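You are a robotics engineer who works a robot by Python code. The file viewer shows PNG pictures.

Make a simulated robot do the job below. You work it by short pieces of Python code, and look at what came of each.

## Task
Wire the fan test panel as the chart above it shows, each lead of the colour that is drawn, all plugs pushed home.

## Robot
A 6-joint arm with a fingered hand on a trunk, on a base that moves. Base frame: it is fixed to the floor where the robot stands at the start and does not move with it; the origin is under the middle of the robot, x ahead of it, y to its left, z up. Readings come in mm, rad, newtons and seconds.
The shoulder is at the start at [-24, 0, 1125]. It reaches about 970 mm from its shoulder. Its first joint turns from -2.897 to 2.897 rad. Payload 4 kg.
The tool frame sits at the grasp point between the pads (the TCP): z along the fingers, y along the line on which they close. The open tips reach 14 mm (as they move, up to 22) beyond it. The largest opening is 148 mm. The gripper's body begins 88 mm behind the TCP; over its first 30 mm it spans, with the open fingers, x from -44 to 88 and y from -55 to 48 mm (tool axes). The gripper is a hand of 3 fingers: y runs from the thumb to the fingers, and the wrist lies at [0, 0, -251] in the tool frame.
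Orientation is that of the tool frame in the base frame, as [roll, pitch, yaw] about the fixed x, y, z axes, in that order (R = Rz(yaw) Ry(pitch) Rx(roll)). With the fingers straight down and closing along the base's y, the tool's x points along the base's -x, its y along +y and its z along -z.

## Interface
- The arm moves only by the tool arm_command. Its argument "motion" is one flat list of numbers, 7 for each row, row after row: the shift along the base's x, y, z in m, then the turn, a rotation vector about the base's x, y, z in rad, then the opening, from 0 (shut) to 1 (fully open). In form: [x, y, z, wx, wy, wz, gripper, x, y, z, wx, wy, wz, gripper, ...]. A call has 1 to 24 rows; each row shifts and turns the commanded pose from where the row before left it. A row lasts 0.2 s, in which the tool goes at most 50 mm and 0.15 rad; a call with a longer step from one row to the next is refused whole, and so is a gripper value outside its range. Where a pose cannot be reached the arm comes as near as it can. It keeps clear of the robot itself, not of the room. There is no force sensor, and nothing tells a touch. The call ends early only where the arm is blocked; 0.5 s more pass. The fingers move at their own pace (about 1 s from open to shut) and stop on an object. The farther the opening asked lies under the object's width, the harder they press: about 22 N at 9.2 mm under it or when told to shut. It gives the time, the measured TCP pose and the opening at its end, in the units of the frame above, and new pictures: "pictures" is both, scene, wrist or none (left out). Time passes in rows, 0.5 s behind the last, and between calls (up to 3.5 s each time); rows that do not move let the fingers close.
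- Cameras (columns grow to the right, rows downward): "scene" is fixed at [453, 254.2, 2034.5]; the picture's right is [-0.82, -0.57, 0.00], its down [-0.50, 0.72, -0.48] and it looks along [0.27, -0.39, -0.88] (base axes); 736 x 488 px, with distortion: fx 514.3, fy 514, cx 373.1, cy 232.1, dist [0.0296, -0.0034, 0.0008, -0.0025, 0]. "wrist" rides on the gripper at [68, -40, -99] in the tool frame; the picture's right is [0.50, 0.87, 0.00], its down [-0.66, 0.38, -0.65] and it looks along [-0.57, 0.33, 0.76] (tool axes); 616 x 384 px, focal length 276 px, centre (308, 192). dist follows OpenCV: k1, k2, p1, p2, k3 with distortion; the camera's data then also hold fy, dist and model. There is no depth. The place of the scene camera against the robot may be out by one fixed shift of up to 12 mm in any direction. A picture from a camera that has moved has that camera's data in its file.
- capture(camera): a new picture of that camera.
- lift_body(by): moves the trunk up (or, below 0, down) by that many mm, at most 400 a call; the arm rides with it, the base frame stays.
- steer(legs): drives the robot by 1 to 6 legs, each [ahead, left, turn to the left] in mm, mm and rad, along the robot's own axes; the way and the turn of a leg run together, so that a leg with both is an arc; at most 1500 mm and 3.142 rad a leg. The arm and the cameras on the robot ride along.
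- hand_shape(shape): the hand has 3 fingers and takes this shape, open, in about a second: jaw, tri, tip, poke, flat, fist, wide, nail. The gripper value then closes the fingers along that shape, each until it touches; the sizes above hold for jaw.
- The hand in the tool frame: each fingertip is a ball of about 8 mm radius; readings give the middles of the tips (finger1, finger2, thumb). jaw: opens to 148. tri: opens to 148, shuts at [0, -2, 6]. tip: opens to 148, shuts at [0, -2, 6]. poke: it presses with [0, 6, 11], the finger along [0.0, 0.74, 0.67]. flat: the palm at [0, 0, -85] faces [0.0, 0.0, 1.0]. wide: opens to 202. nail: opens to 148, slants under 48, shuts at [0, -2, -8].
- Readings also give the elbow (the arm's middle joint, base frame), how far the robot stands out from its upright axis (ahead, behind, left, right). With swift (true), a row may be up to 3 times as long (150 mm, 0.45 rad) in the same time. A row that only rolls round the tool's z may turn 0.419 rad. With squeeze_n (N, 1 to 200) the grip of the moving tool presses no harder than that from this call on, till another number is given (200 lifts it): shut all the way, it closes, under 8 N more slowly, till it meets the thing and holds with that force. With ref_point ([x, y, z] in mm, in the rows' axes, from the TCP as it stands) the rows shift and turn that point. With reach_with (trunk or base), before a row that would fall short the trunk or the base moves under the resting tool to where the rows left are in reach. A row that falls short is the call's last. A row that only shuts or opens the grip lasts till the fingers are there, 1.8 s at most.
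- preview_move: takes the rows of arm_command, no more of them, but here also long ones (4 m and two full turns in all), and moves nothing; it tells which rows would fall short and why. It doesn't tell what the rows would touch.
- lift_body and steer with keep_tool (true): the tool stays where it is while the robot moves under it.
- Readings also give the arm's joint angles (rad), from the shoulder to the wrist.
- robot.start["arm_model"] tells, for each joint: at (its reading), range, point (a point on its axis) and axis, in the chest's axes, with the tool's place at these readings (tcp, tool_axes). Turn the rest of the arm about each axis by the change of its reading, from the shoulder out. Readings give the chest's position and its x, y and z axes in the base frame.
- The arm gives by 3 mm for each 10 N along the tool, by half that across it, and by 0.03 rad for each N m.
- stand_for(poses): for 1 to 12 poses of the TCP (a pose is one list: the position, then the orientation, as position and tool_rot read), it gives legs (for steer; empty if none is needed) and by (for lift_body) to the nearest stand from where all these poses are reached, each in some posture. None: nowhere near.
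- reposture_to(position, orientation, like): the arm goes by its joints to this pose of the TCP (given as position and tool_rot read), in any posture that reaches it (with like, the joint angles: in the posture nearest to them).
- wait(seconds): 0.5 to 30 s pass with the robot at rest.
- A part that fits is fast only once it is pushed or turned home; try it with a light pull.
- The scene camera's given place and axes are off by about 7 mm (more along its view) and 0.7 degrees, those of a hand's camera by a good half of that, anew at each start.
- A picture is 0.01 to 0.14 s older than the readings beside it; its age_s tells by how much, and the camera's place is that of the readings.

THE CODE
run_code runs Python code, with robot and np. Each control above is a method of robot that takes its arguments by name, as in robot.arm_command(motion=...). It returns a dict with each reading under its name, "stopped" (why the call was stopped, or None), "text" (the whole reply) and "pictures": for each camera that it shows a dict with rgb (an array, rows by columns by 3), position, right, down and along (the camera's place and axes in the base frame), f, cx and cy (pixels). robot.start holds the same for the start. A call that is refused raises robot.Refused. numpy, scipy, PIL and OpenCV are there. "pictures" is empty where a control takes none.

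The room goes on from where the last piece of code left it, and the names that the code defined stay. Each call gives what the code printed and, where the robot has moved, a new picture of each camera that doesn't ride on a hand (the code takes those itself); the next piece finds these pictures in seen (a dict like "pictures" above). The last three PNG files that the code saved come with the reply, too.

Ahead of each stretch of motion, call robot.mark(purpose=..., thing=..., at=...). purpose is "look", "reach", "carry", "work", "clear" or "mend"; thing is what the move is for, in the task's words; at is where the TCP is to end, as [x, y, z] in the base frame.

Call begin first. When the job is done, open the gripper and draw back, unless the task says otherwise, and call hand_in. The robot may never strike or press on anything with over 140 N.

Request:
begin()

```text
The code runs in /workdir/runs/start0.
t: 0.0
position: [333.2, 92.2, 1200.7]
tool_rot: [-3.14, -0.001, -3.142]
grip_width: 148.1
shape: jaw
fingertips: [[71.1, 41.1, 5.9], [-70.7, 41.2, 5.7], [0.5, -81.3, 6.1]]
joint angles: [-0.286, -0.162, 0.0, 1.857, -0.038, 1.319, -1.278]
elbow: [2.5, -7.9, 1501.5]
trunk travel left (down, up): [-275.0, 42.0]
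robot x, y, heading: [0.5, -0.4, 0.006]
stands out: [416.0, 278.0, 359.0, 260.0]
chest position: [-53.9, 0.1, 1129.4]
chest axes: [[0.9912, 0.0, -0.1322], [0.0, 1.0, 0.0], [0.1322, 0.0, 0.9912]]
at 0 s; pictures: scene
```

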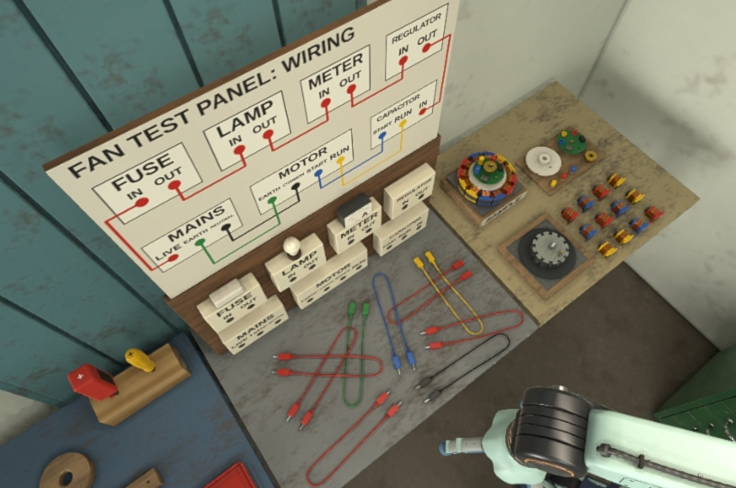

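```python
import json, cv2
from PIL import Image
s=robot.start
for k,v in s.items():
    if k=='pictures': 
        for c,p in v.items(): print(c,{a:(b if a!='rgb' else b.shape) for a,b in p.items()})
    else: print(k,v)
p=s['pictures']['scene']
im=Image.fromarray(p['rgb'])
im.resize((736*2,488*2),Image.LANCZOS).save('scene0.png')
w=robot.capture(camera='wrist')
print(w.keys())
for c,p in w['pictures'].items(): print(c,{a:(b if a!='rgb' else b.shape) for a,b in p.items()})
Image.fromarray(w['pictures']['wrist']['rgb']).resize((616*2,384*2),Image.LANCZOS).save('w0.png')
```

```text
stopped None
text t: 0.0
position: [333.2, 92.2, 1200.7]
tool_rot: [-3.14, -0.001, -3.142]
grip_width: 148.1
shape: jaw
fingertips: [[71.1, 41.1, 5.9], [-70.7, 41.2, 5.7], [0.5, -81.3, 6.1]]
joint angles: [-0.286, -0.162, 0.0, 1.857, -0.038, 1.319, -1.278]
elbow: [2.5, -7.9, 1501.5]
trunk travel left (down, up): [-275.0, 42.0]
robot x, y, heading: [0.5, -0.4, 0.006]
stands out: [416.0, 278.0, 359.0, 260.0]
chest position: [-53.9, 0.1, 1129.4]
chest axes: [[0.9912, 0.0, -0.1322], [0.0, 1.0, 0.0], [0.1322, 0.0, 0.9912]]
t 0.0
position [333.2, 92.2, 1200.7]
tool_rot [-3.14, -0.001, -3.142]
grip_width 148.1
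shape jaw
fingertips [[71.1, 41.1, 5.9], [-70.7, 41.2, 5.7], [0.5, -81.3, 6.1]]
joint angles [-0.286, -0.162, 0.0, 1.857, -0.038, 1.319, -1.278]
elbow [2.5, -7.9, 1501.5]
trunk travel left (down, up) [-275.0, 42.0]
robot x, y, heading [0.5, -0.4, 0.006]
stands out [416.0, 278.0, 359.0, 260.0]
chest position [-53.9, 0.1, 1129.4]
chest axes [[0.9912, 0.0, -0.1322], [0.0, 1.0, 0.0], [0.1322, 0.0, 0.9912]]
scene {'position': array([ 453. ,  254.2, 2034.5]), 'right': array([-0.8199, -0.5725,  0.    ]), 'down': array([-0.5035,  0.7212, -0.4758]), 'along': array([ 0.2724, -0.3901, -0.8796]), 'f': 514.3, 'cx': 373.1, 'cy': 232.1, 'fy': 514.0, 'dist': array([ 0.0296, -0.0034,  0.0008, -0.0025,  0.    ]), 'model': 'radial', 'age_s': 0.09, 'rgb': (488, 736, 3)}
wrist {'position': array([ 264.9,   51.1, 1300.1]), 'right': array([-4.995e-01,  8.663e-01, -7.000e-04]), 'down': array([0.6546, 0.3781, 0.6547]), 'along': array([ 0.5673,  0.3266, -0.7559]), 'f': 276.1, 'cx': 308.0, 'cy': 192.0, 'age_s': 0.074, 'rgb': (384, 616, 3)}
arm_model {'at': [-0.28641, -0.16266, 0.0, 1.85773, -0.03857, 1.31895, -1.27706], 'range': [[-2.86234, 2.86234], [-1.46608, 2.05949], [0.0, 0.0], [0.03491, 2.56563], [-2.86234, 2.86234], [-2.00713, 2.00713], [-3.00197, 3.00197]], 'point': [[30.0, 0.0, -167.5], [30.0, 0.0, 0.0], [12.6, -5.1, 110.8], [7.8, -6.5, 375.6], [117.6, 25.8, 399.6], [341.3, 91.7, 370.5], [350.6, 91.7, 301.1]], 'axis': [[0.0, 0.0, -1.0], [-0.2825, 0.9593, 0.0], [0.0, 0.0, 0.0], [-0.2825, 0.9593, 0.0], [0.9519, 0.2803, -0.1241], [-0.2869, 0.9572, -0.0383], [0.1326, 0.0, -0.9912]], 'slides': [False, False, False, False, False, False, False], 'tcp': [374.6, 91.7, 122.0], 'tool_axes': [[-0.9912, 0.0001, -0.1326], [0.0001, 1.0, 0.0], [0.1326, 0.0, -0.9912]]}
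dict_keys(['stopped', 'text', 'taken', 'pictures'])
wrist {'position': array([ 264.9,   51.1, 1300.1]), 'right': array([-4.995e-01,  8.663e-01, -7.000e-04]), 'down': array([0.6546, 0.3781, 0.6547]), 'along': array([ 0.5673,  0.3266, -0.7559]), 'f': 276.1, 'cx': 308.0, 'cy': 192.0, 'age_s': 0.074, 'rgb': (384, 616, 3)}
at 0 s; pictures: scene0.png, w0.png
```

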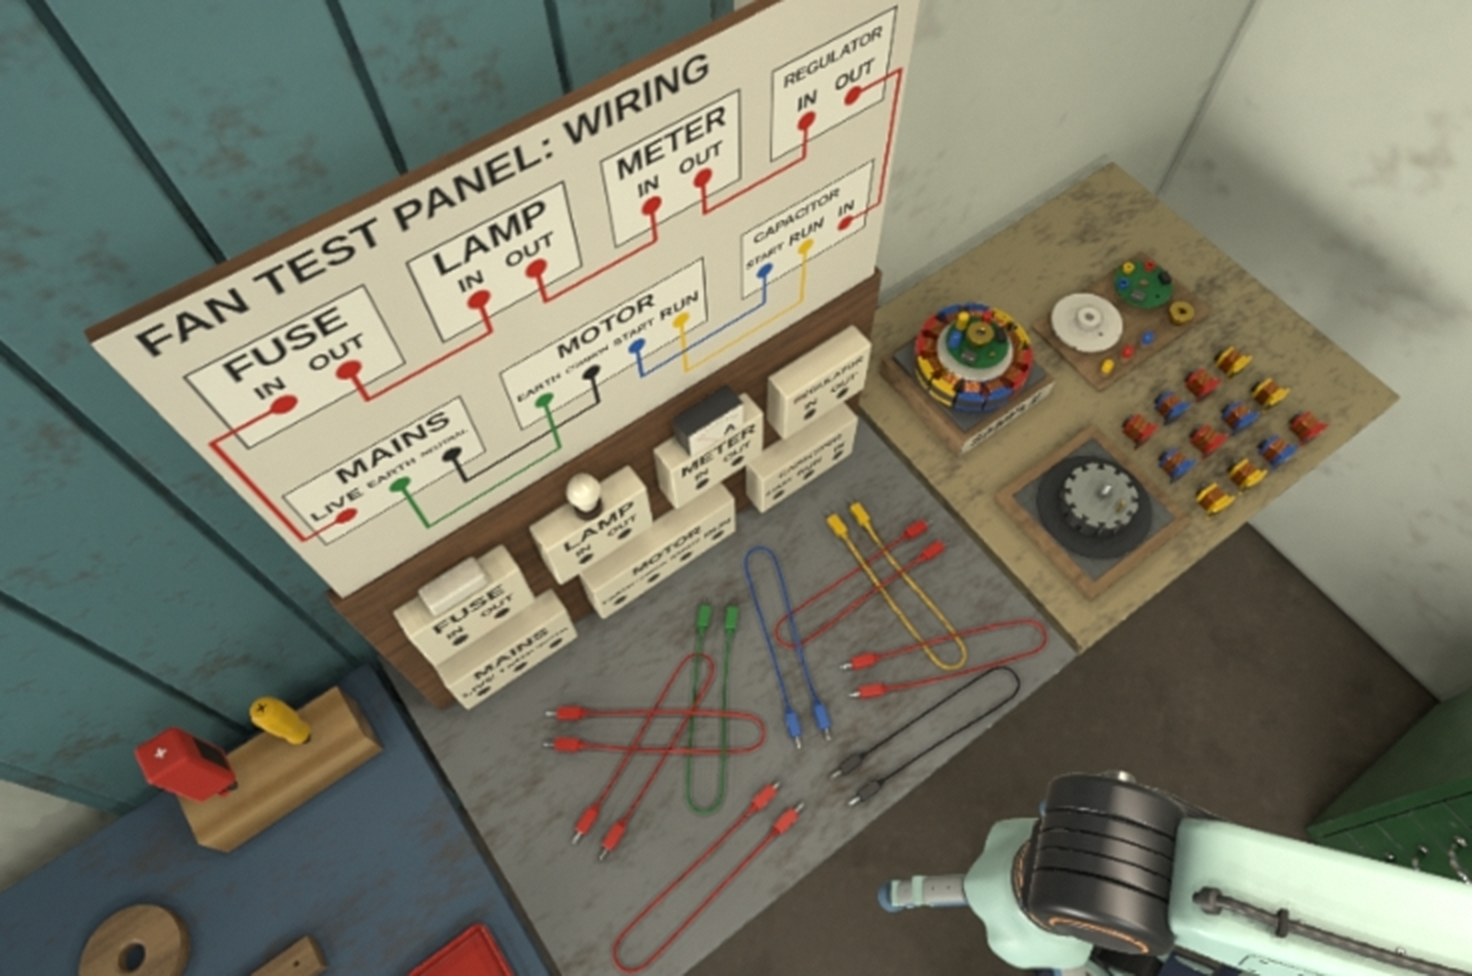

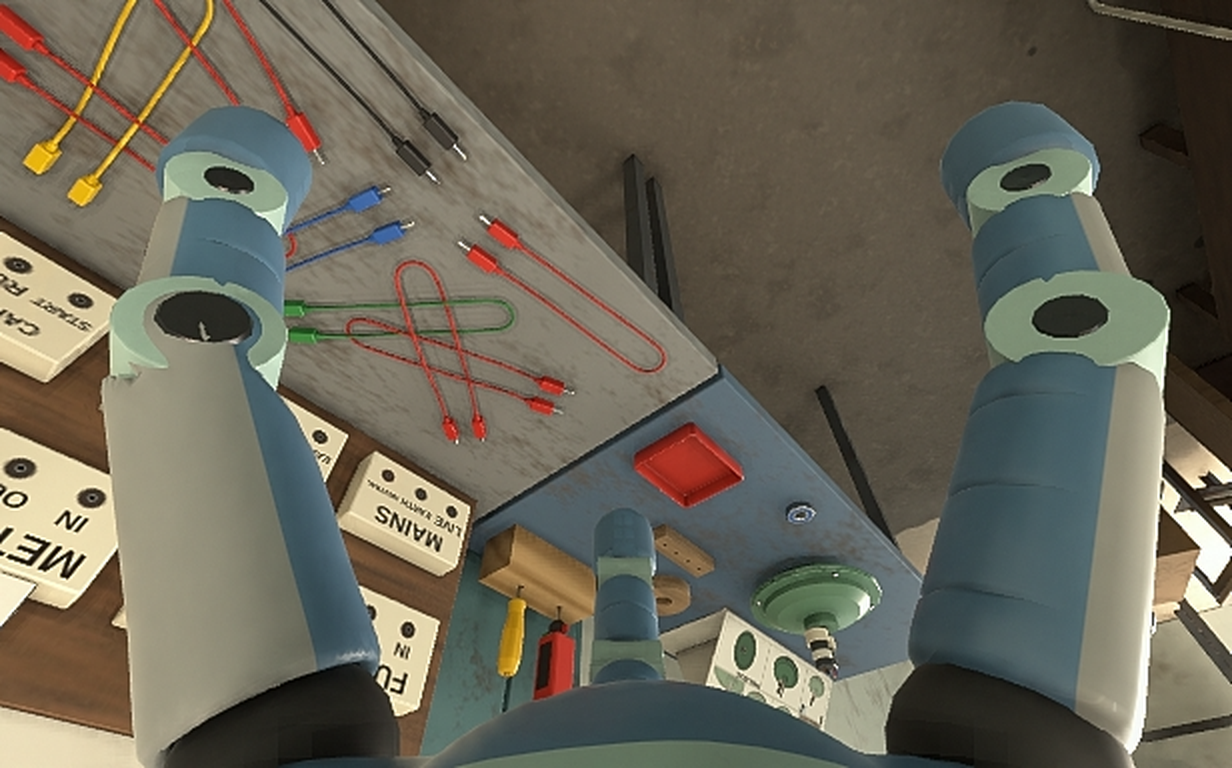

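```python
from scipy.spatial.transform import Rotation as Rot
S0=s['pictures']['scene']; W0=w['pictures']['wrist']
def crop(p,x0,y0,x1,y1,k,name,grid=True):
    a=p['rgb'] if isinstance(p,dict) else p
    im=cv2.resize(a[y0:y1,x0:x1],None,fx=k,fy=k,interpolation=cv2.INTER_CUBIC)
    im=np.ascontiguousarray(im)
    if grid:
        st=10 if k>=7 else (20 if k>=3 else 50)
        for x in range((x0//st+1)*st,x1,st):
            X=int((x-x0+0.5)*k); cv2.line(im,(X,0),(X,8),(255,0,255),1); cv2.putText(im,str(x),(X-12,20),0,0.4,(255,0,255),1)
        for y in range((y0//st+1)*st,y1,st):
            Y=int((y-y0+0.5)*k); cv2.line(im,(0,Y),(8,Y),(255,0,255),1); cv2.putText(im,str(y),(10,Y+4),0,0.4,(255,0,255),1)
    Image.fromarray(im).save(name)
crop(S0,30,0,470,300,3.0 and 3,'a.png')
crop(S0,190,150,450,365,6,'b.png')
crop(S0,260,240,540,488,5,'c.png')
```

```text
at 0 s; pictures: a.png, b.png, c.png
```

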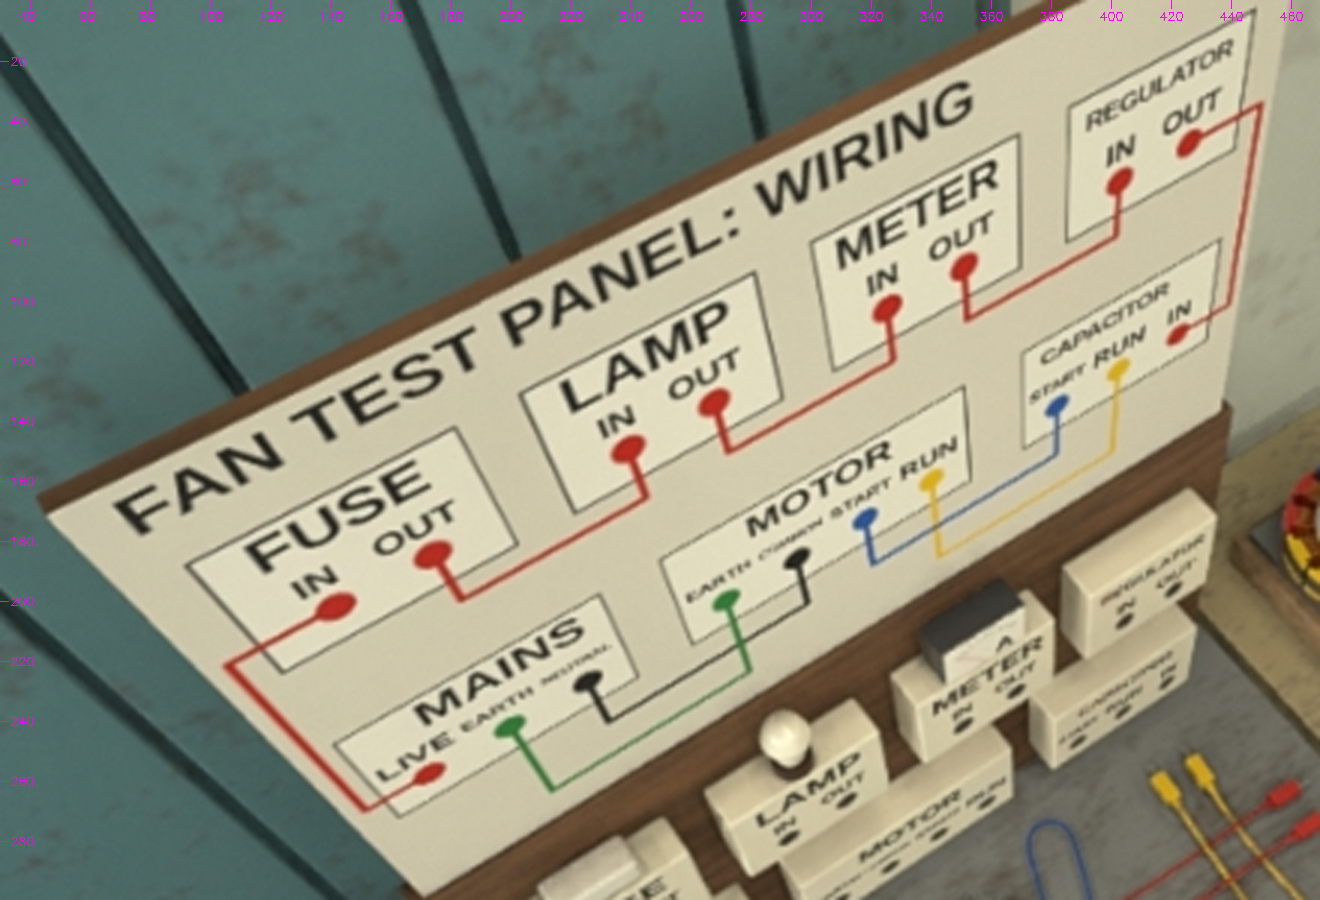

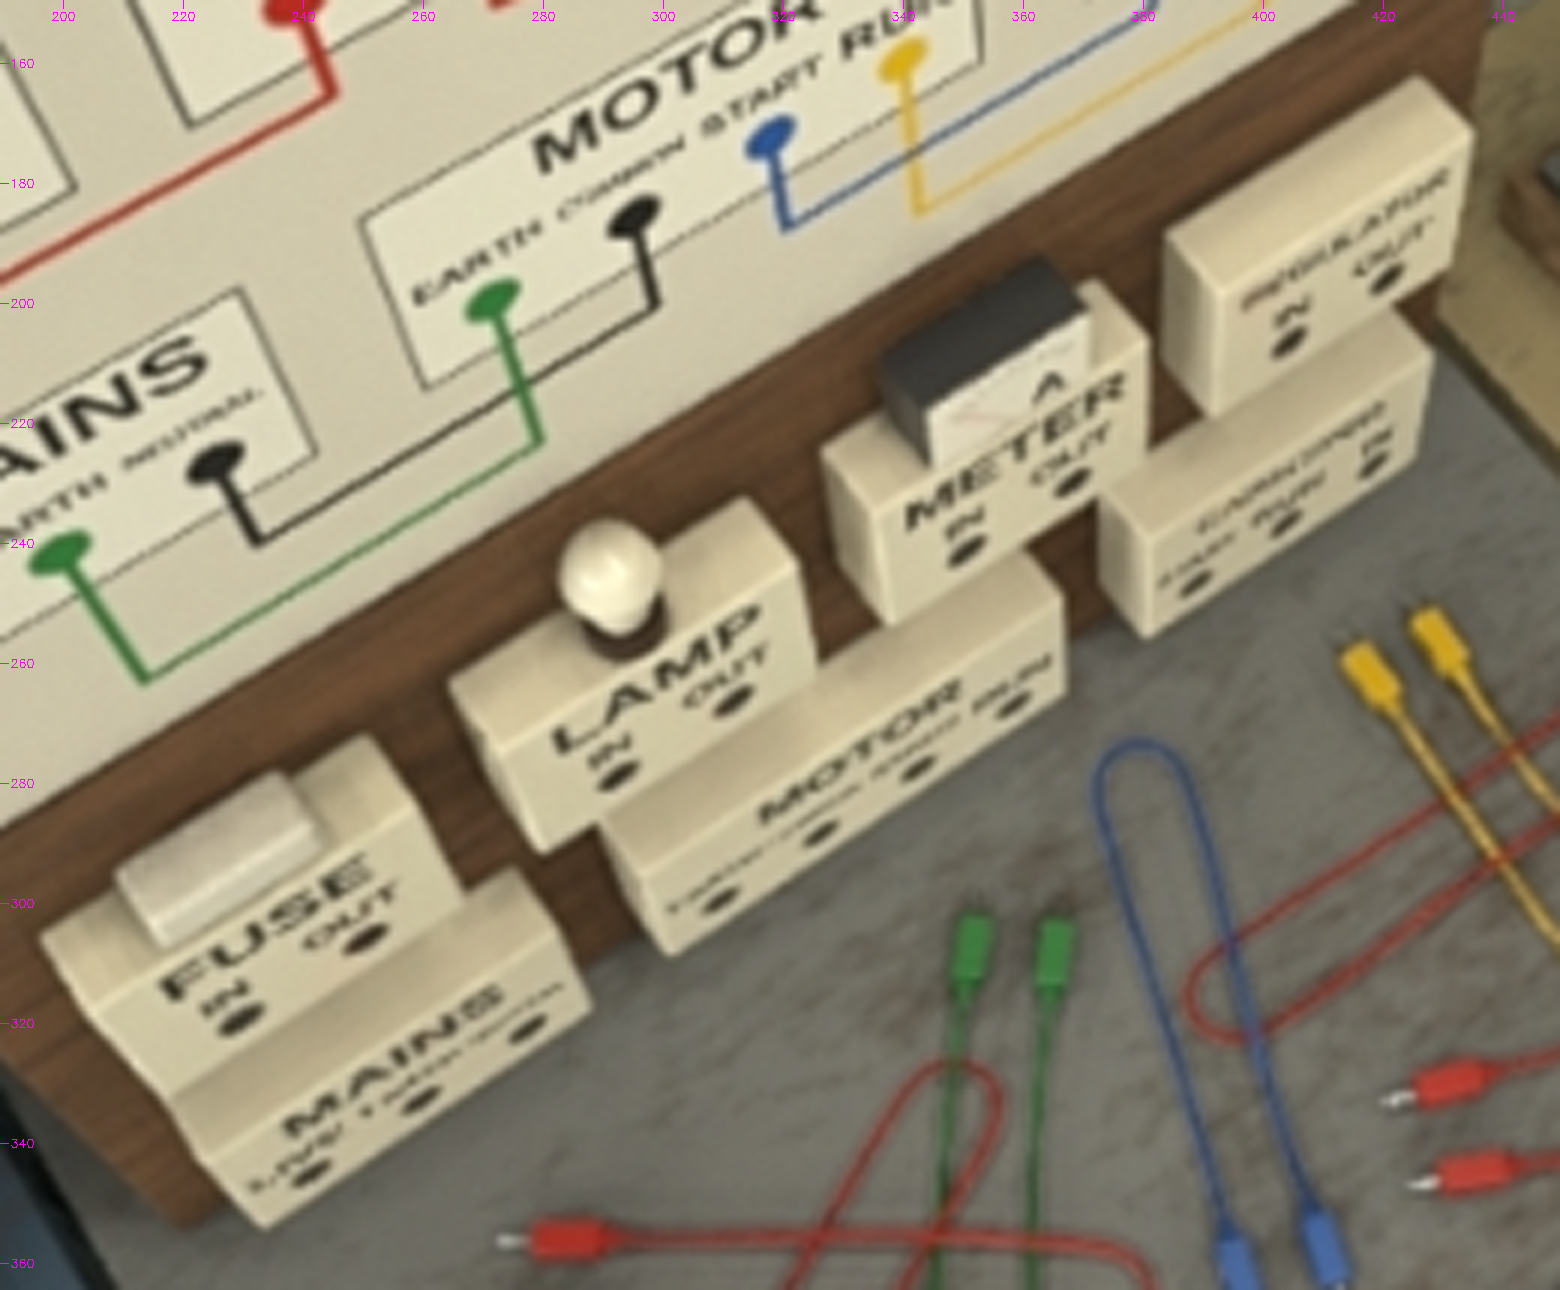

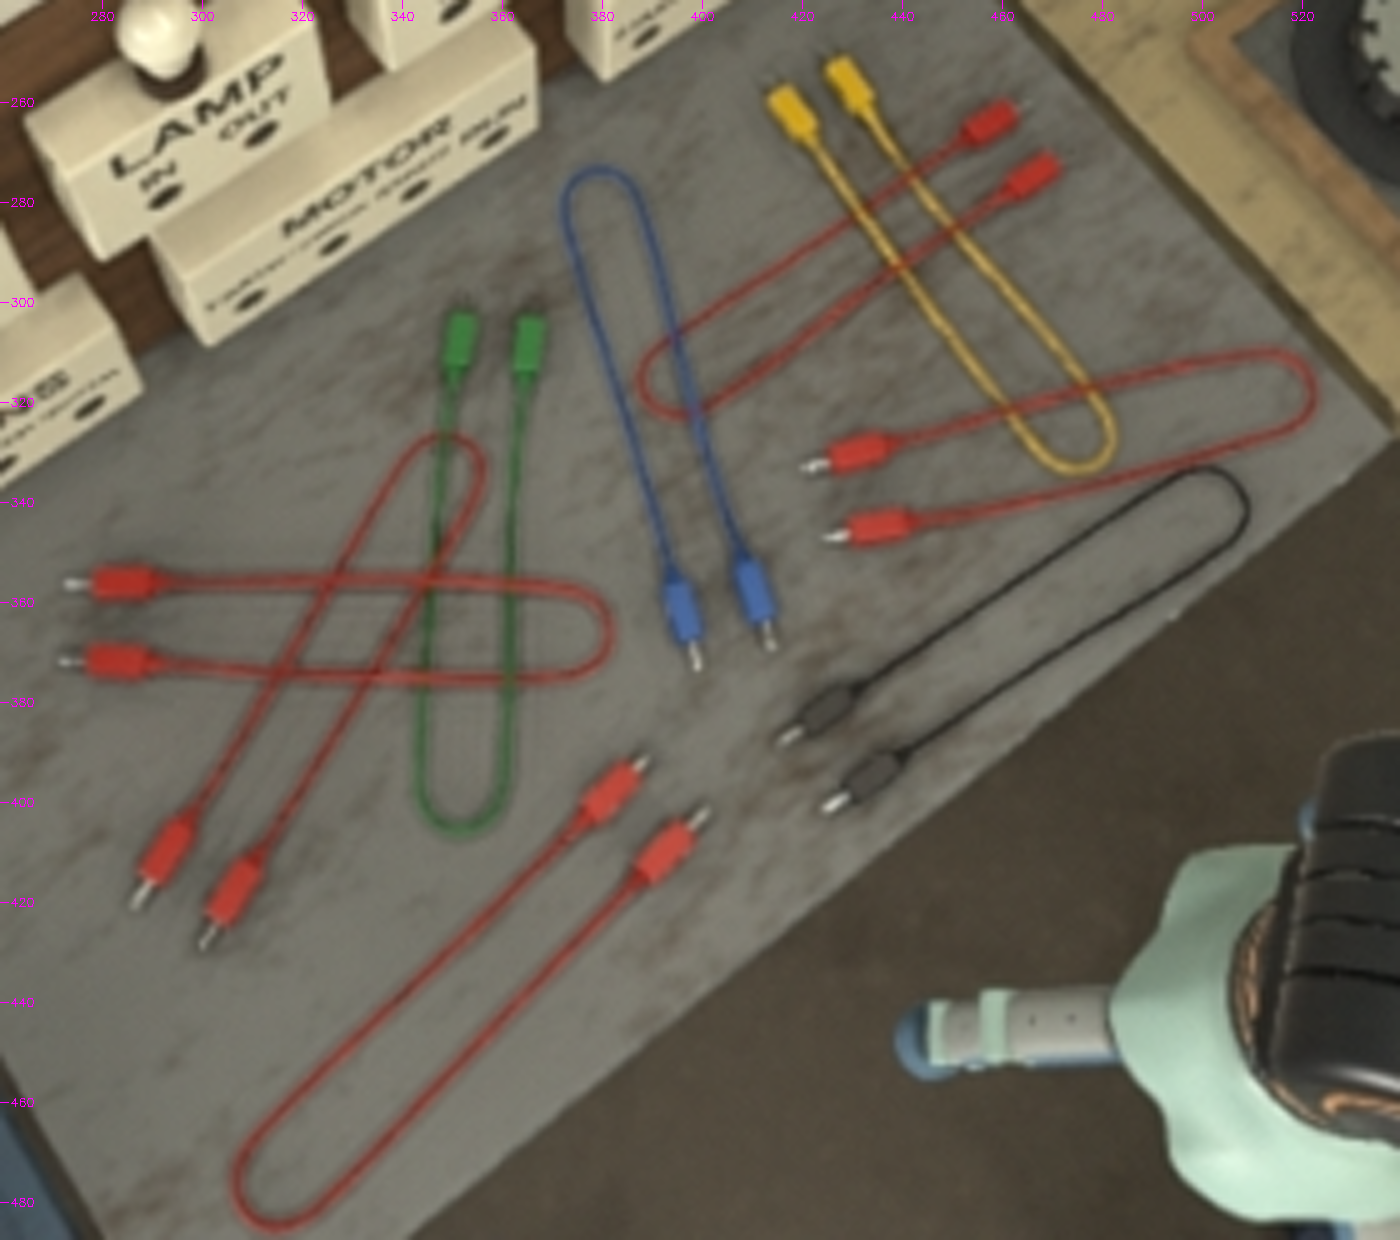

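```python
crop(W0,0,0,350,240,4,'a.png')
crop(W0,0,100,250,384,5,'b.png')
```

```text
at 0 s; pictures: a.png, b.png
```

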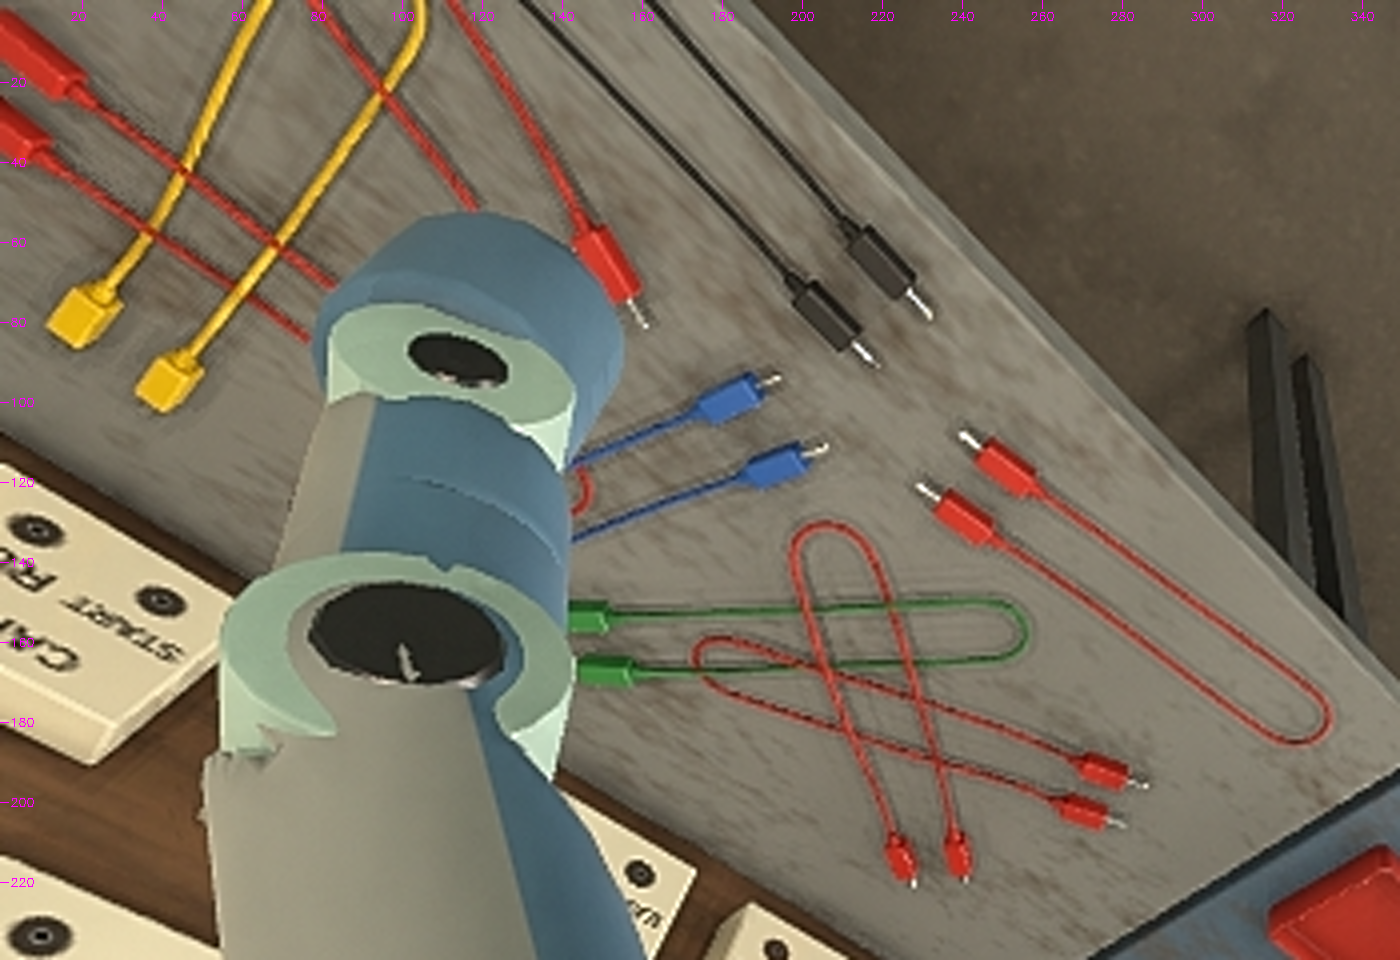

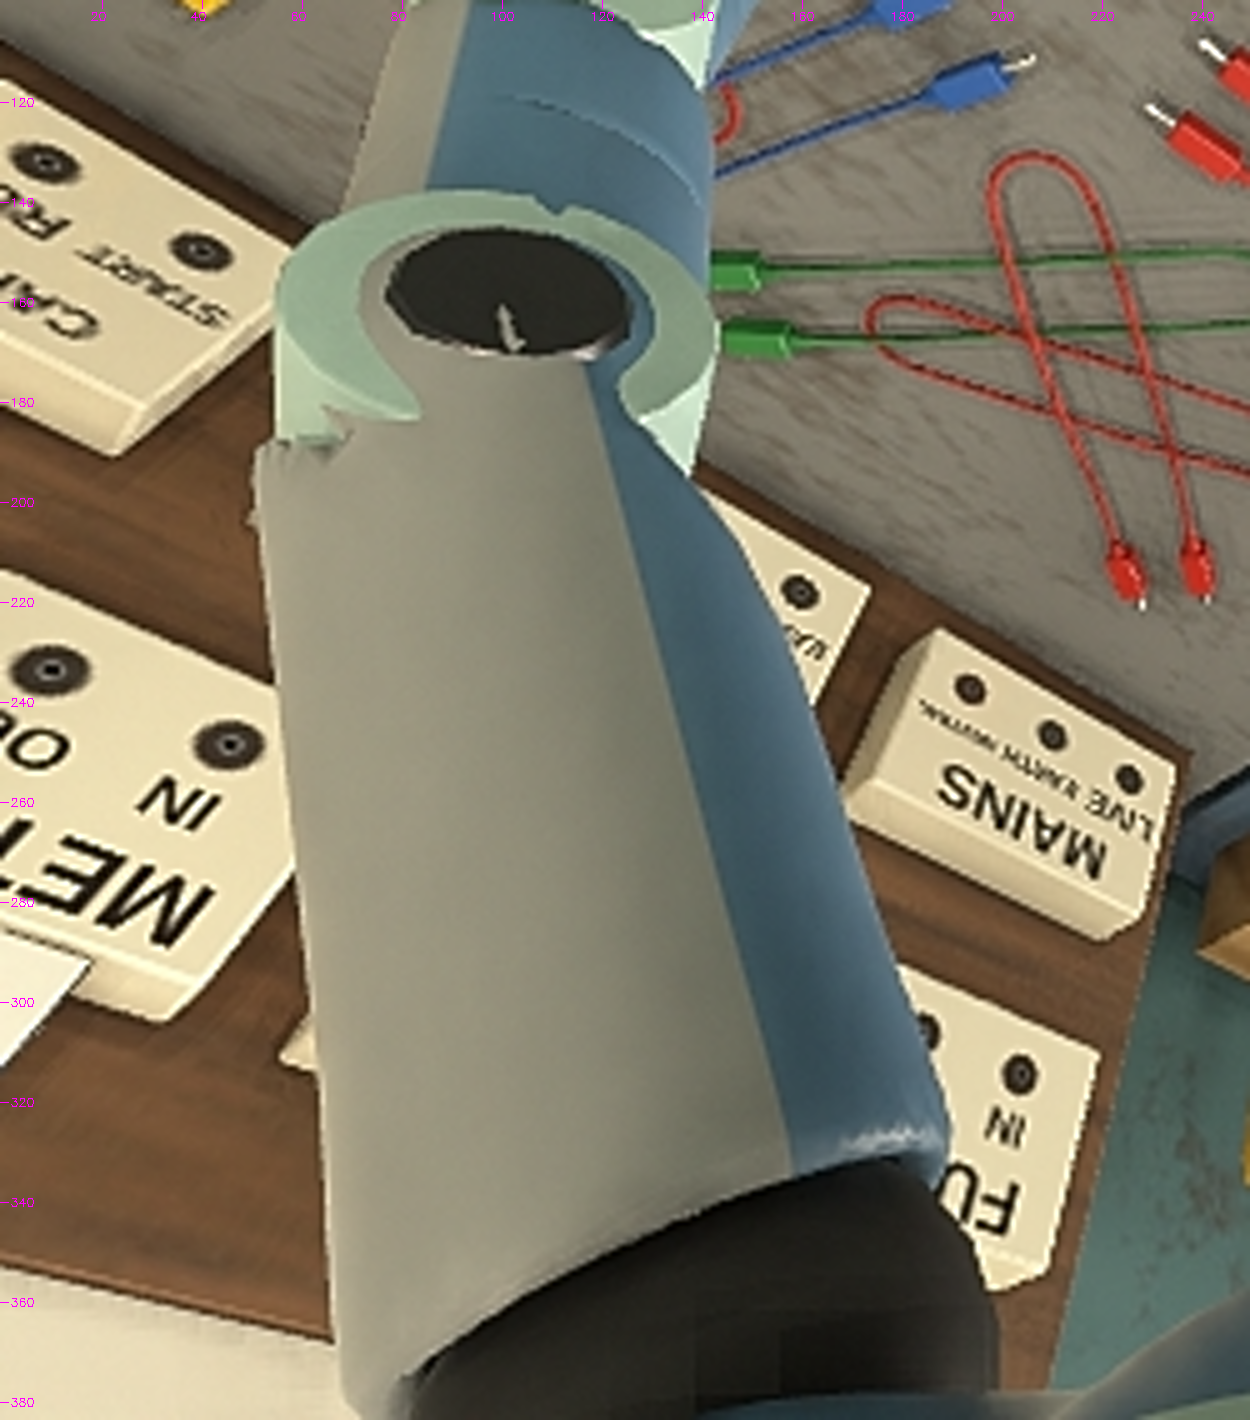

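```python
def camR(p):
    R=np.array([p['right'],p['down'],p['along']],float).T
    U,_,Vt=np.linalg.svd(R); return U@Vt
def Kof(p): return np.array([[p['f'],0,p['cx']],[0,p.get('fy',p['f']),p['cy']],[0,0,1.]])
def ray(p,uv):
    d=np.array(p.get('dist',np.zeros(5)),float)
    x=cv2.undistortPoints(np.array([[uv]],float),Kof(p),d)[0,0]
    v=camR(p)@np.array([x[0],x[1],1.]); return np.array(p['position'],float),v/np.linalg.norm(v)
def proj(p,X):
    X=np.atleast_2d(np.array(X,float)); Xc=(X-np.array(p['position']))@camR(p)
    uv,_=cv2.projectPoints(Xc,np.zeros(3),np.zeros(3),Kof(p),np.array(p.get('dist',np.zeros(5)),float))
    return uv[:,0,:] if len(X)>1 else uv[0,0]
def tri(obs):
    A=np.zeros((3,3));b=np.zeros(3);rs=[ray(p,uv) for p,uv in obs]
    for o,d in rs:
        M=np.eye(3)-np.outer(d,d);A+=M;b+=M@o
    X=np.linalg.solve(A,b)
    return X,[round(float(np.linalg.norm(np.cross(X-o,d))),1) for o,d in rs]
def onz(p,uv,z):
    o,d=ray(p,uv); return o+d*(z-o[2])/d[2]
def onplane(p,uv,P,n):
    o,d=ray(p,uv); return o+d*np.dot(P-o,n)/np.dot(d,n)
np.set_printoptions(precision=1,suppress=True,linewidth=160)
def sb(x,y): return (190+x/6-0.5,150+y/6-0.5)
def sc(x,y): return (260+x/5-0.5,240+y/5-0.5)
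def wa(x,y): return (x/4-0.5,y/4-0.5)
def wb(x,y): return (x/5-0.5,100+y/5-0.5)
pairs={'LIVE':(sb(311,1174),wb(1128,778)),'EARTH':(sb(421,1101),wb(1052,735)),'NEU':(sb(526,1031),wb(970,689)),
'FIN':(sb(239,1020),wb(1020,1073)),'MEARTH':(sb(720,901),wb(800,592)),'METIN':(sb(966,550),wb(229,744)),'METOUT':(sb(1071,483),wb(51,669)),
'CSTART':(sb(1195,584),wb(201,251)),'CRUN':(sb(1285,523),wb(45,162)),
'blk1':(sc(826,711),wa(826,314)),'blk2':(sc(870,778),wa(880,260)),'blue1':(sc(683,613),wa(778,466)),'blue2':(sc(754,592),wa(731,399)),
'r1':(sc(610,790),wa(964,517)),'r2':(sc(665,851),wa(1005,466)),'r3':(sc(165,853),wa(1081,811)),'r4':(sc(233,894),wa(1103,772)),
'r5':(sc(122,583),wa(901,859)),'r6':(sc(117,662),wa(958,855)),'y1':(sc(791,113),wa(168,382)),'y2':(sc(849,84),wa(85,316)),'r7':(sc(876,527),wa(607,262))}
for k,(a,b) in pairs.items(): print(k,*tri([(S0,a),(W0,b)]))
```

```text
LIVE [892.7 156.4 863.5] [5.5, 5.5]
EARTH [877.3 111.  863.4] [5.7, 5.7]
NEU [862.8  65.9 862.6] [5.4, 5.4]
FIN [ 888.1  144.7 1024.1] [5.3, 5.3]
MEARTH [835.1 -20.2 860.9] [5.6, 5.6]
METIN [ 795.2 -143.1 1020.8] [4.6, 4.6]
METOUT [ 780.3 -189.4 1019.8] [4.0, 4.0]
CSTART [ 761.8 -252.4  854.3] [4.2, 4.2]
CRUN [ 747.1 -300.2  852.6] [4.0, 4.0]
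blk1 [505.3 -29.7 792.4] [6.9, 6.9]
blk2 [471.8 -16.  791. ] [6.8, 6.8]
blue1 [586.2 -28.3 796.8] [6.8, 6.8]
blue2 [564.2 -56.7 795.3] [6.8, 6.8]
r1 [566.8  59.8 799.2] [7.5, 7.5]
r2 [530.5  67.4 800.3] [7.3, 7.3]
r3 [717.9 196.7 802.1] [5.4, 5.4]
r4 [680.5 193.5 804.8] [6.0, 6.0]
r5 [814.1 113.6 802. ] [6.0, 6.0]
r6 [791.4 143.8 803.1] [6.0, 6.0]
y1 [ 690.  -287.1  789. ] [4.4, 4.4]
y2 [ 674.4 -320.   786.9] [4.8, 4.8]
r7 [ 534.3 -121.3  783.8] [6.4, 6.4]
at 0 s; pictures: none, as the robot has not moved
```

```python
import time
psi=np.radians(-17.7); N=np.array([np.cos(psi),np.sin(psi),0]); T=np.array([-np.sin(psi),np.cos(psi),0]); Z=np.array([0,0,1.])
def nt(X): return np.array([X@N,X@T,X[2]])
pl={'g1':((464,312),(457,370),(440,800)),'g2':((532,316),(527,373),0),'y1':((778,90),(806,137),0),'y2':((836,60),(862,108),0),
'b1':((691,641),(676,583),0),'b2':((762,620),(746,562),0),'k1':((803,728),(851,692),0),'k2':((846,796),(895,760),0),
'A1':((633,769),(587,813),0),'A2':((689,829),(643,874),0),'B1':((150,880),(182,824),0),'B2':((217,922),(249,865),0),
'C1':((92,583),(152,582),0),'C2':((87,661),(147,662),0),'D1':((1012,108),(966,136),0),'D2':((1056,162),(1008,191),0),
'E1':((831,461),(888,446),0),'E2':((848,532),(905,522),0)}
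PL0={}
for k,(a,b,_) in pl.items():
    A=onz(S0,sc(*a),797);B=onz(S0,sc(*b),797);d=A-B
    PL0[k]=((A+B)/2,np.arctan2(d[1],d[0]))
    print(k,(A+B)/2,'nt',nt((A+B)/2),'len %.1f'%np.linalg.norm(d),'dir rel panel %.0f'%np.degrees(np.arctan2(d@T,d@N)))
for uv in [(1390,435),(410,1238),(1030,30),(100,1238)]: print('edge',nt(onz(S0,sc(*uv),790)))
am=s['arm_model']; q0=np.array(am['at']); AP=np.array(am['point']); AA=np.array(am['axis']); RNG=np.array(am['range'])
TCP0=np.array(am['tcp']); TR0=np.array(am['tool_axes']).T
def fk_chest(q,pts=False):
    R=np.eye(3);t=np.zeros(3);P=[]
    for i in range(7):
        P.append(R@AP[i]+t)
        if i==2: continue
        Ri=Rot.from_rotvec(AA[i]/np.linalg.norm(AA[i])*(q[i]-q0[i])).as_matrix()
        t=R@(AP[i]-Ri@AP[i])+t; R=R@Ri
    if pts: return R@TCP0+t,R@TR0,np.array(P)
    return R@TCP0+t,R@TR0
Cp=np.array(s['chest position']);Cr=np.array(s['chest axes']).T
p_,R_,P_=fk_chest(q0,True);print(Cr@p_+Cp,Cr@R_,(P_@Cr.T+Cp))
help(robot)
```

```text
g1 [756.2 -85.1 797. ] nt [746.3 148.8 797. ] len 31.0 dir rel panel -43
g2 [ 726.5 -103.6  797. ] nt [723.6 122.2 797. ] len 30.4 dir rel panel -42
y1 [ 686.9 -288.3  797. ] nt [742.  -65.8 797. ] len 30.7 dir rel panel -11
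y2 [ 671.3 -320.3  797. ] nt [ 736.9 -101.1  797. ] len 31.0 dir rel panel -14
b1 [587.6 -35.8 797. ] nt [570.6 144.6 797. ] len 28.6 dir rel panel 156
b2 [565.3 -63.6 797. ] nt [557.9 111.2 797. ] len 28.8 dir rel panel 156
k1 [506.4 -36.2 797. ] nt [493.4 119.5 797. ] len 28.7 dir rel panel 88
k2 [473.3 -21.6 797. ] nt [457.5 123.3 797. ] len 28.7 dir rel panel 87
A1 [569.5  52.7 797. ] nt [526.6 223.3 797. ] len 29.1 dir rel panel -85
A2 [533.2  60.  797. ] nt [489.8 219.3 797. ] len 29.1 dir rel panel -85
B1 [721.6 190.9 797. ] nt [629.4 401.3 797. ] len 27.5 dir rel panel 115
B2 [685.1 187.6 797. ] nt [595.6 387.  797. ] len 27.7 dir rel panel 115
C1 [817.9 107.  797. ] nt [746.6 350.6 797. ] len 28.8 dir rel panel 53
C2 [795.6 137.4 797. ] nt [716.2 372.8 797. ] len 28.5 dir rel panel 51
D1 [ 598.6 -343.8  797. ] nt [ 674.8 -145.6  797. ] len 30.4 dir rel panel -95
D2 [ 564.2 -329.6  797. ] nt [ 637.7 -142.5  797. ] len 31.3 dir rel panel -95
E1 [ 559.5 -150.8  797. ] nt [578.8  26.4 797. ] len 29.7 dir rel panel 68
E2 [ 533.2 -124.2  797. ] nt [545.7  43.8 797. ] len 28.6 dir rel panel 63
edge [ 426.9 -192.6  790. ]
edge [433.5 404.2 790. ]
edge [ 704.2 -202.9  790. ]
edge [515.  509.8 790. ]
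[ 333.5   91.8 1200.8] [[-1.  0.  0.]
 [ 0.  1.  0.]
 [-0. -0. -1.]] [[ -46.3    0.1  959.4]
 [ -24.2    0.1 1125.4]
 [ -26.8   -5.  1237.6]
 [   3.5   -6.4 1500.7]
 [ 115.5   25.9 1509.9]
 [ 333.4   91.8 1451.5]
 [ 333.4   91.8 1381.5]]
Help on Robot in module __main__ object:

class Robot(builtins.object)
 |  Methods defined here:
 |
 |  __getattr__(self, name)
 |
 |  __init__(self)
 |      Initialize self.  See help(type(self)) for accurate signature.
 |
 |  ----------------------------------------------------------------------
 |  Data descriptors defined here:
 |
 |  __dict__
 |      dictionary for instance variables
 |
 |  __weakref__
 |      list of weak references to the object
 |
 |  ----------------------------------------------------------------------
 |  Data and other attributes defined here:
 |
 |  Refused = <class '__main__.Refused'>
at 0 s; pictures: none, as the robot has not moved
```

```python
from scipy.optimize import least_squares
def Rz(a): return Rot.from_rotvec([0,0,a]).as_matrix()
def graspR(yaw,tilt,top='thumb'):
    u=np.array([np.cos(yaw),np.sin(yaw),0]); z=u*np.sin(tilt)-Z*np.cos(tilt); f=u*np.cos(tilt)+Z*np.sin(tilt)
    y=-f; x=np.cross(y,z); R=np.array([x,y,z]).T
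    a={'thumb':0,'f1':-120,'f2':120}[top]
    return R@Rz(np.radians(a))
IDX=[0,1,3,4,5,6]
def ik(p,R,Cp,Cr,seed):
    pc=Cr.T@(p-Cp);Rc=Cr.T@R
    def f(x):
        q=np.zeros(7);q[IDX]=x;a,b=fk_chest(q)
        return np.r_[a-pc,200*Rot.from_matrix(b@Rc.T).as_rotvec()]
    lo,hi=RNG[IDX,0],RNG[IDX,1]
    r=least_squares(f,np.clip(np.array(seed)[IDX],lo+1e-3,hi-1e-3),bounds=(lo,hi),max_nfev=60)
    q=np.zeros(7);q[IDX]=r.x;return q,np.linalg.norm(r.fun)
def stand(n0,t0,h=psi): 
    return n0*N+t0*T+Rz(h)@Cp,Rz(h)@Cr
SK0={'LIVE':(420,858),'NEU':(325,858),'MEARTH':(235,858),'MRUN':(91,858),'CIN':(-107,858),'FIN':(408,1018),'LOUT':(195,1018),'ROUT':(-95,1018)}
print(graspR(0,0,'f1')@np.array([.866,.5,0]))
tl=np.radians(40)
for top in ['thumb','f1']:
  c,r=stand(90,150)
  print(top)
  for k,(t,z) in SK0.items():
    q,e=ik(783*N+t*T+z*Z,graspR(psi,tl,top),c,r,[0,.5,0,1.5,0,.5,0]);print(k,np.degrees(q[IDX]).round(),round(e,1))
  for k,(P,a) in PL0.items():
    best=None
    for j6 in [-2,0,2]:
        q,e=ik(P,graspR(a,tl,top),c,r,[0,.5,0,1.5,0,.8,j6])
        if best is None or e<best[1]-0.1: best=(q,e)
    print(k,np.degrees(best[0][IDX]).round(),round(best[1],1))
```

```text
[ 1. -0.  0.]
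thumb
LIVE [-26.  55.  74. -70.  20. -93.] 0.0
NEU [-17.  50.  84. -90.  13. -78.] 0.0
MEARTH [  -9.   48.   89. -121.    7.  -53.] 0.0
MRUN [   6.   47.   90.  -45.   -6. -140.] 0.0
CIN [  25.   54.   75. -107.  -19.  -89.] 0.0
FIN [ -26.   40.   75.  -43.   28. -123.] 0.0
LOUT [  -5.   31.   90.  -17.   12. -160.] 0.0
ROUT [  24.   39.   76. -137.  -27.  -57.] 0.0
g1 [-11.  56.  83. -81.  33. -56.] 0.0
g2 [ -8.  53.  91. -91.  30. -48.] 0.0
y1 [  19.   54.   89.  -35.  -13. -150.] 0.0
y2 [  22.   55.   87.  -38.  -12. -147.] 0.0
b1 [ 6. 67. 57. 12. 88. 13.] 0.0
b2 [ 9. 66. 60. 10. 86. 10.] 0.0
k1 [  24.   48.  108. -124.  -51. -161.] 0.0
k2 [  25.   46.  116. -121.  -48. -168.] 0.0
A1 [-27.  51. 100. -52.  54. -24.] 0.0
A2 [-28.  49. 107. -54.  52. -19.] 0.0
B1 [  -9.   65.   63. -138.  -65. -131.] 0.0
B2 [  -8.   60.   74. -136.  -60. -136.] 0.0
C1 [  -7.   58.   79. -102.  -28. -116.] 0.0
C2 [ -10.   55.   87.  -88.  -24. -127.] 0.0
D1 [ 12.  64.  64. -51.  52. -62.] 0.0
D2 [ 12.  59.  75. -56.  48. -55.] 0.0
E1 [  30.   53.   95. -120.  -52. -147.] 0.0
E2 [  31.   49.  106. -111.  -48. -155.] 0.0
f1
LIVE [-26.  55.  73. 110. -20. -33.] 0.0
NEU [-17.  50.  84.  90. -13. -18.] 0.0
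MEARTH [-9. 48. 89. 59. -7.  8.] 0.0
MRUN [  6.  47.  90. 135.   6. -80.] 0.0
CIN [ 25.  54.  75.  73.  19. -29.] 0.0
FIN [-26.  40.  75. -43.  28. 117.] 0.0
LOUT [ -5.  31.  90. -17.  12.  80.] 0.0
ROUT [24. 39. 76. 43. 27.  3.] 0.0
g1 [-11.  56.  83.  99. -33.   4.] 0.0
g2 [  -8.   53.   91.  -91.   30. -168.] 0.0
y1 [ 19.  54.  89. -35. -13.  90.] 0.0
y2 [ 22.  55.  87. -38. -12.  93.] 0.0
b1 [   6.   67.   57.   12.   87. -107.] 0.0
b2 [   9.   66.   60.   10.   86. -110.] 0.0
k1 [  24.   48.  109.   56.   51. -101.] 0.0
k2 [  25.   46.  116.   59.   48. -108.] 0.0
A1 [ -27.   51.  100.  -52.   54. -144.] 0.0
A2 [ -28.   49.  107.  -54.   52. -139.] 0.0
B1 [ -9.  65.  63.  42.  65. -71.] 0.0
B2 [ -8.  60.  75.  44.  60. -76.] 0.0
C1 [ -7.  58.  79.  78.  28. -56.] 0.0
C2 [-10.  55.  87.  92.  24. -67.] 0.0
D1 [ 12.  64.  64. 129. -52.  -2.] 0.0
D2 [ 12.  59.  75. 124. -48.   5.] 0.0
E1 [ 30.  53.  95.  60.  52. -87.] 0.0
E2 [ 31.  49. 106.  69.  48. -95.] 0.0
at 0 s; pictures: none, as the robot has not moved
```

```python
robot.mark(purpose='reach',thing='green lead (lower the trunk to working height)',at=[333,92,1080])
r=robot.lift_body(by=-120); print(r['text'])
```

```text
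t: 2.0
position: [333.0, 91.8, 1081.4]
tool_rot: [-3.141, -0.004, 3.14]
grip_width: 148.1
shape: jaw
fingertips: [[71.1, 41.1, 5.9], [-70.7, 41.2, 5.7], [0.5, -81.3, 6.1]]
joint angles: [-0.295, -0.187, 0.0, 1.817, -0.058, 1.328, -1.267]
elbow: [5.3, -8.2, 1379.0]
trunk travel left (down, up): [-155.0, 162.0]
robot x, y, heading: [0.5, -0.4, 0.006]
stands out: [416.0, 315.0, 359.0, 260.0]
chest position: [-68.1, -0.9, 1011.3]
chest axes: [[0.9809, 0.0, -0.1944], [0.0, 1.0, 0.0], [0.1944, 0.0, 0.9809]]
at 2 s; pictures: scene
```

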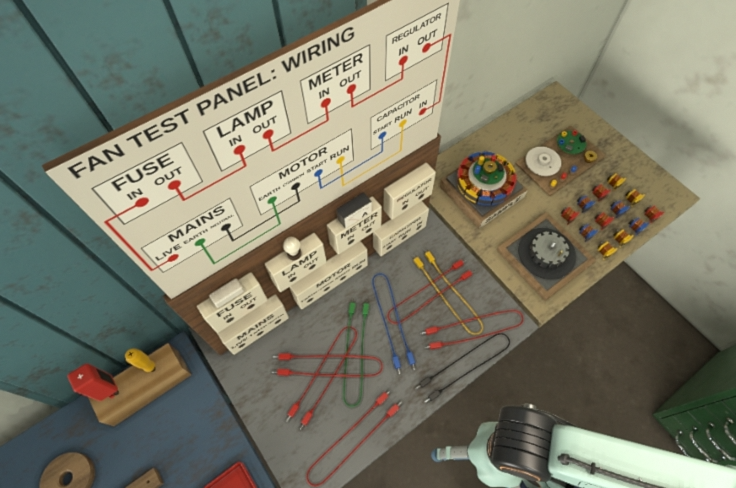

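```python
LOG=[]
def toolR(r): return Rot.from_euler('xyz',r['tool_rot']).as_matrix()
def keep(r,pic,tag):
    d=dict(pic); d['tp']=np.array(r['position'],float); d['tR']=toolR(r); d['tag']=tag; d['tips']=np.array(r['fingertips']); d['q']=np.array(r['joint angles']); d['gw']=r['grip_width']
    LOG.append(d); return d
def snap(r,tag):
    return keep(r,robot.capture(camera='wrist')['pictures']['wrist'],tag)
keep(s,W0,'start'); snap(r,'low1'); S1=seen['scene']
robot.mark(purpose='reach',thing='green lead (stand square to the panel)',at=[495,95,975])
r=robot.steer(legs=[[131,132,-0.309]]); print(r['text']); snap(r,'drove')
r=robot.lift_body(by=-105); print(r['text']); W=snap(r,'low2')
crop(LOG[2],0,0,616,384,2,'a.png');crop(W,0,0,616,384,2,'b.png')
```

```text
t: 4.2
position: [493.8, 99.3, 1080.9]
tool_rot: [-3.141, -0.003, 2.836]
grip_width: 148.1
shape: jaw
fingertips: [[71.1, 41.1, 5.9], [-70.7, 41.2, 5.7], [0.5, -81.3, 6.1]]
joint angles: [-0.295, -0.187, 0.0, 1.819, -0.058, 1.326, -1.267]
elbow: [148.8, 101.7, 1379.7]
trunk travel left (down, up): [-155.0, 162.0]
robot x, y, heading: [151.6, 114.2, -0.303]
stands out: [416.0, 315.0, 360.0, 260.0]
chest position: [84.8, 132.0, 1012.0]
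chest axes: [[0.9353, -0.2956, -0.1944], [0.3013, 0.9535, -0.0002], [0.1854, -0.0584, 0.9809]]
t: 6.0
position: [493.1, 100.3, 976.5]
tool_rot: [-3.141, -0.004, 2.835]
grip_width: 148.1
shape: jaw
fingertips: [[71.1, 41.1, 5.9], [-70.7, 41.2, 5.7], [0.5, -81.3, 6.1]]
joint angles: [-0.332, -0.272, 0.0, 1.848, -0.079, 1.344, -1.23]
elbow: [146.3, 90.9, 1269.4]
trunk travel left (down, up): [-50.0, 267.0]
robot x, y, heading: [151.9, 114.4, -0.303]
stands out: [415.0, 314.0, 359.0, 260.0]
chest position: [100.1, 126.3, 901.0]
chest axes: [[0.9265, -0.2929, -0.2361], [0.3015, 0.9535, 0.0], [0.2251, -0.0712, 0.9717]]
at 6 s; pictures: scene, a.png, b.png
```

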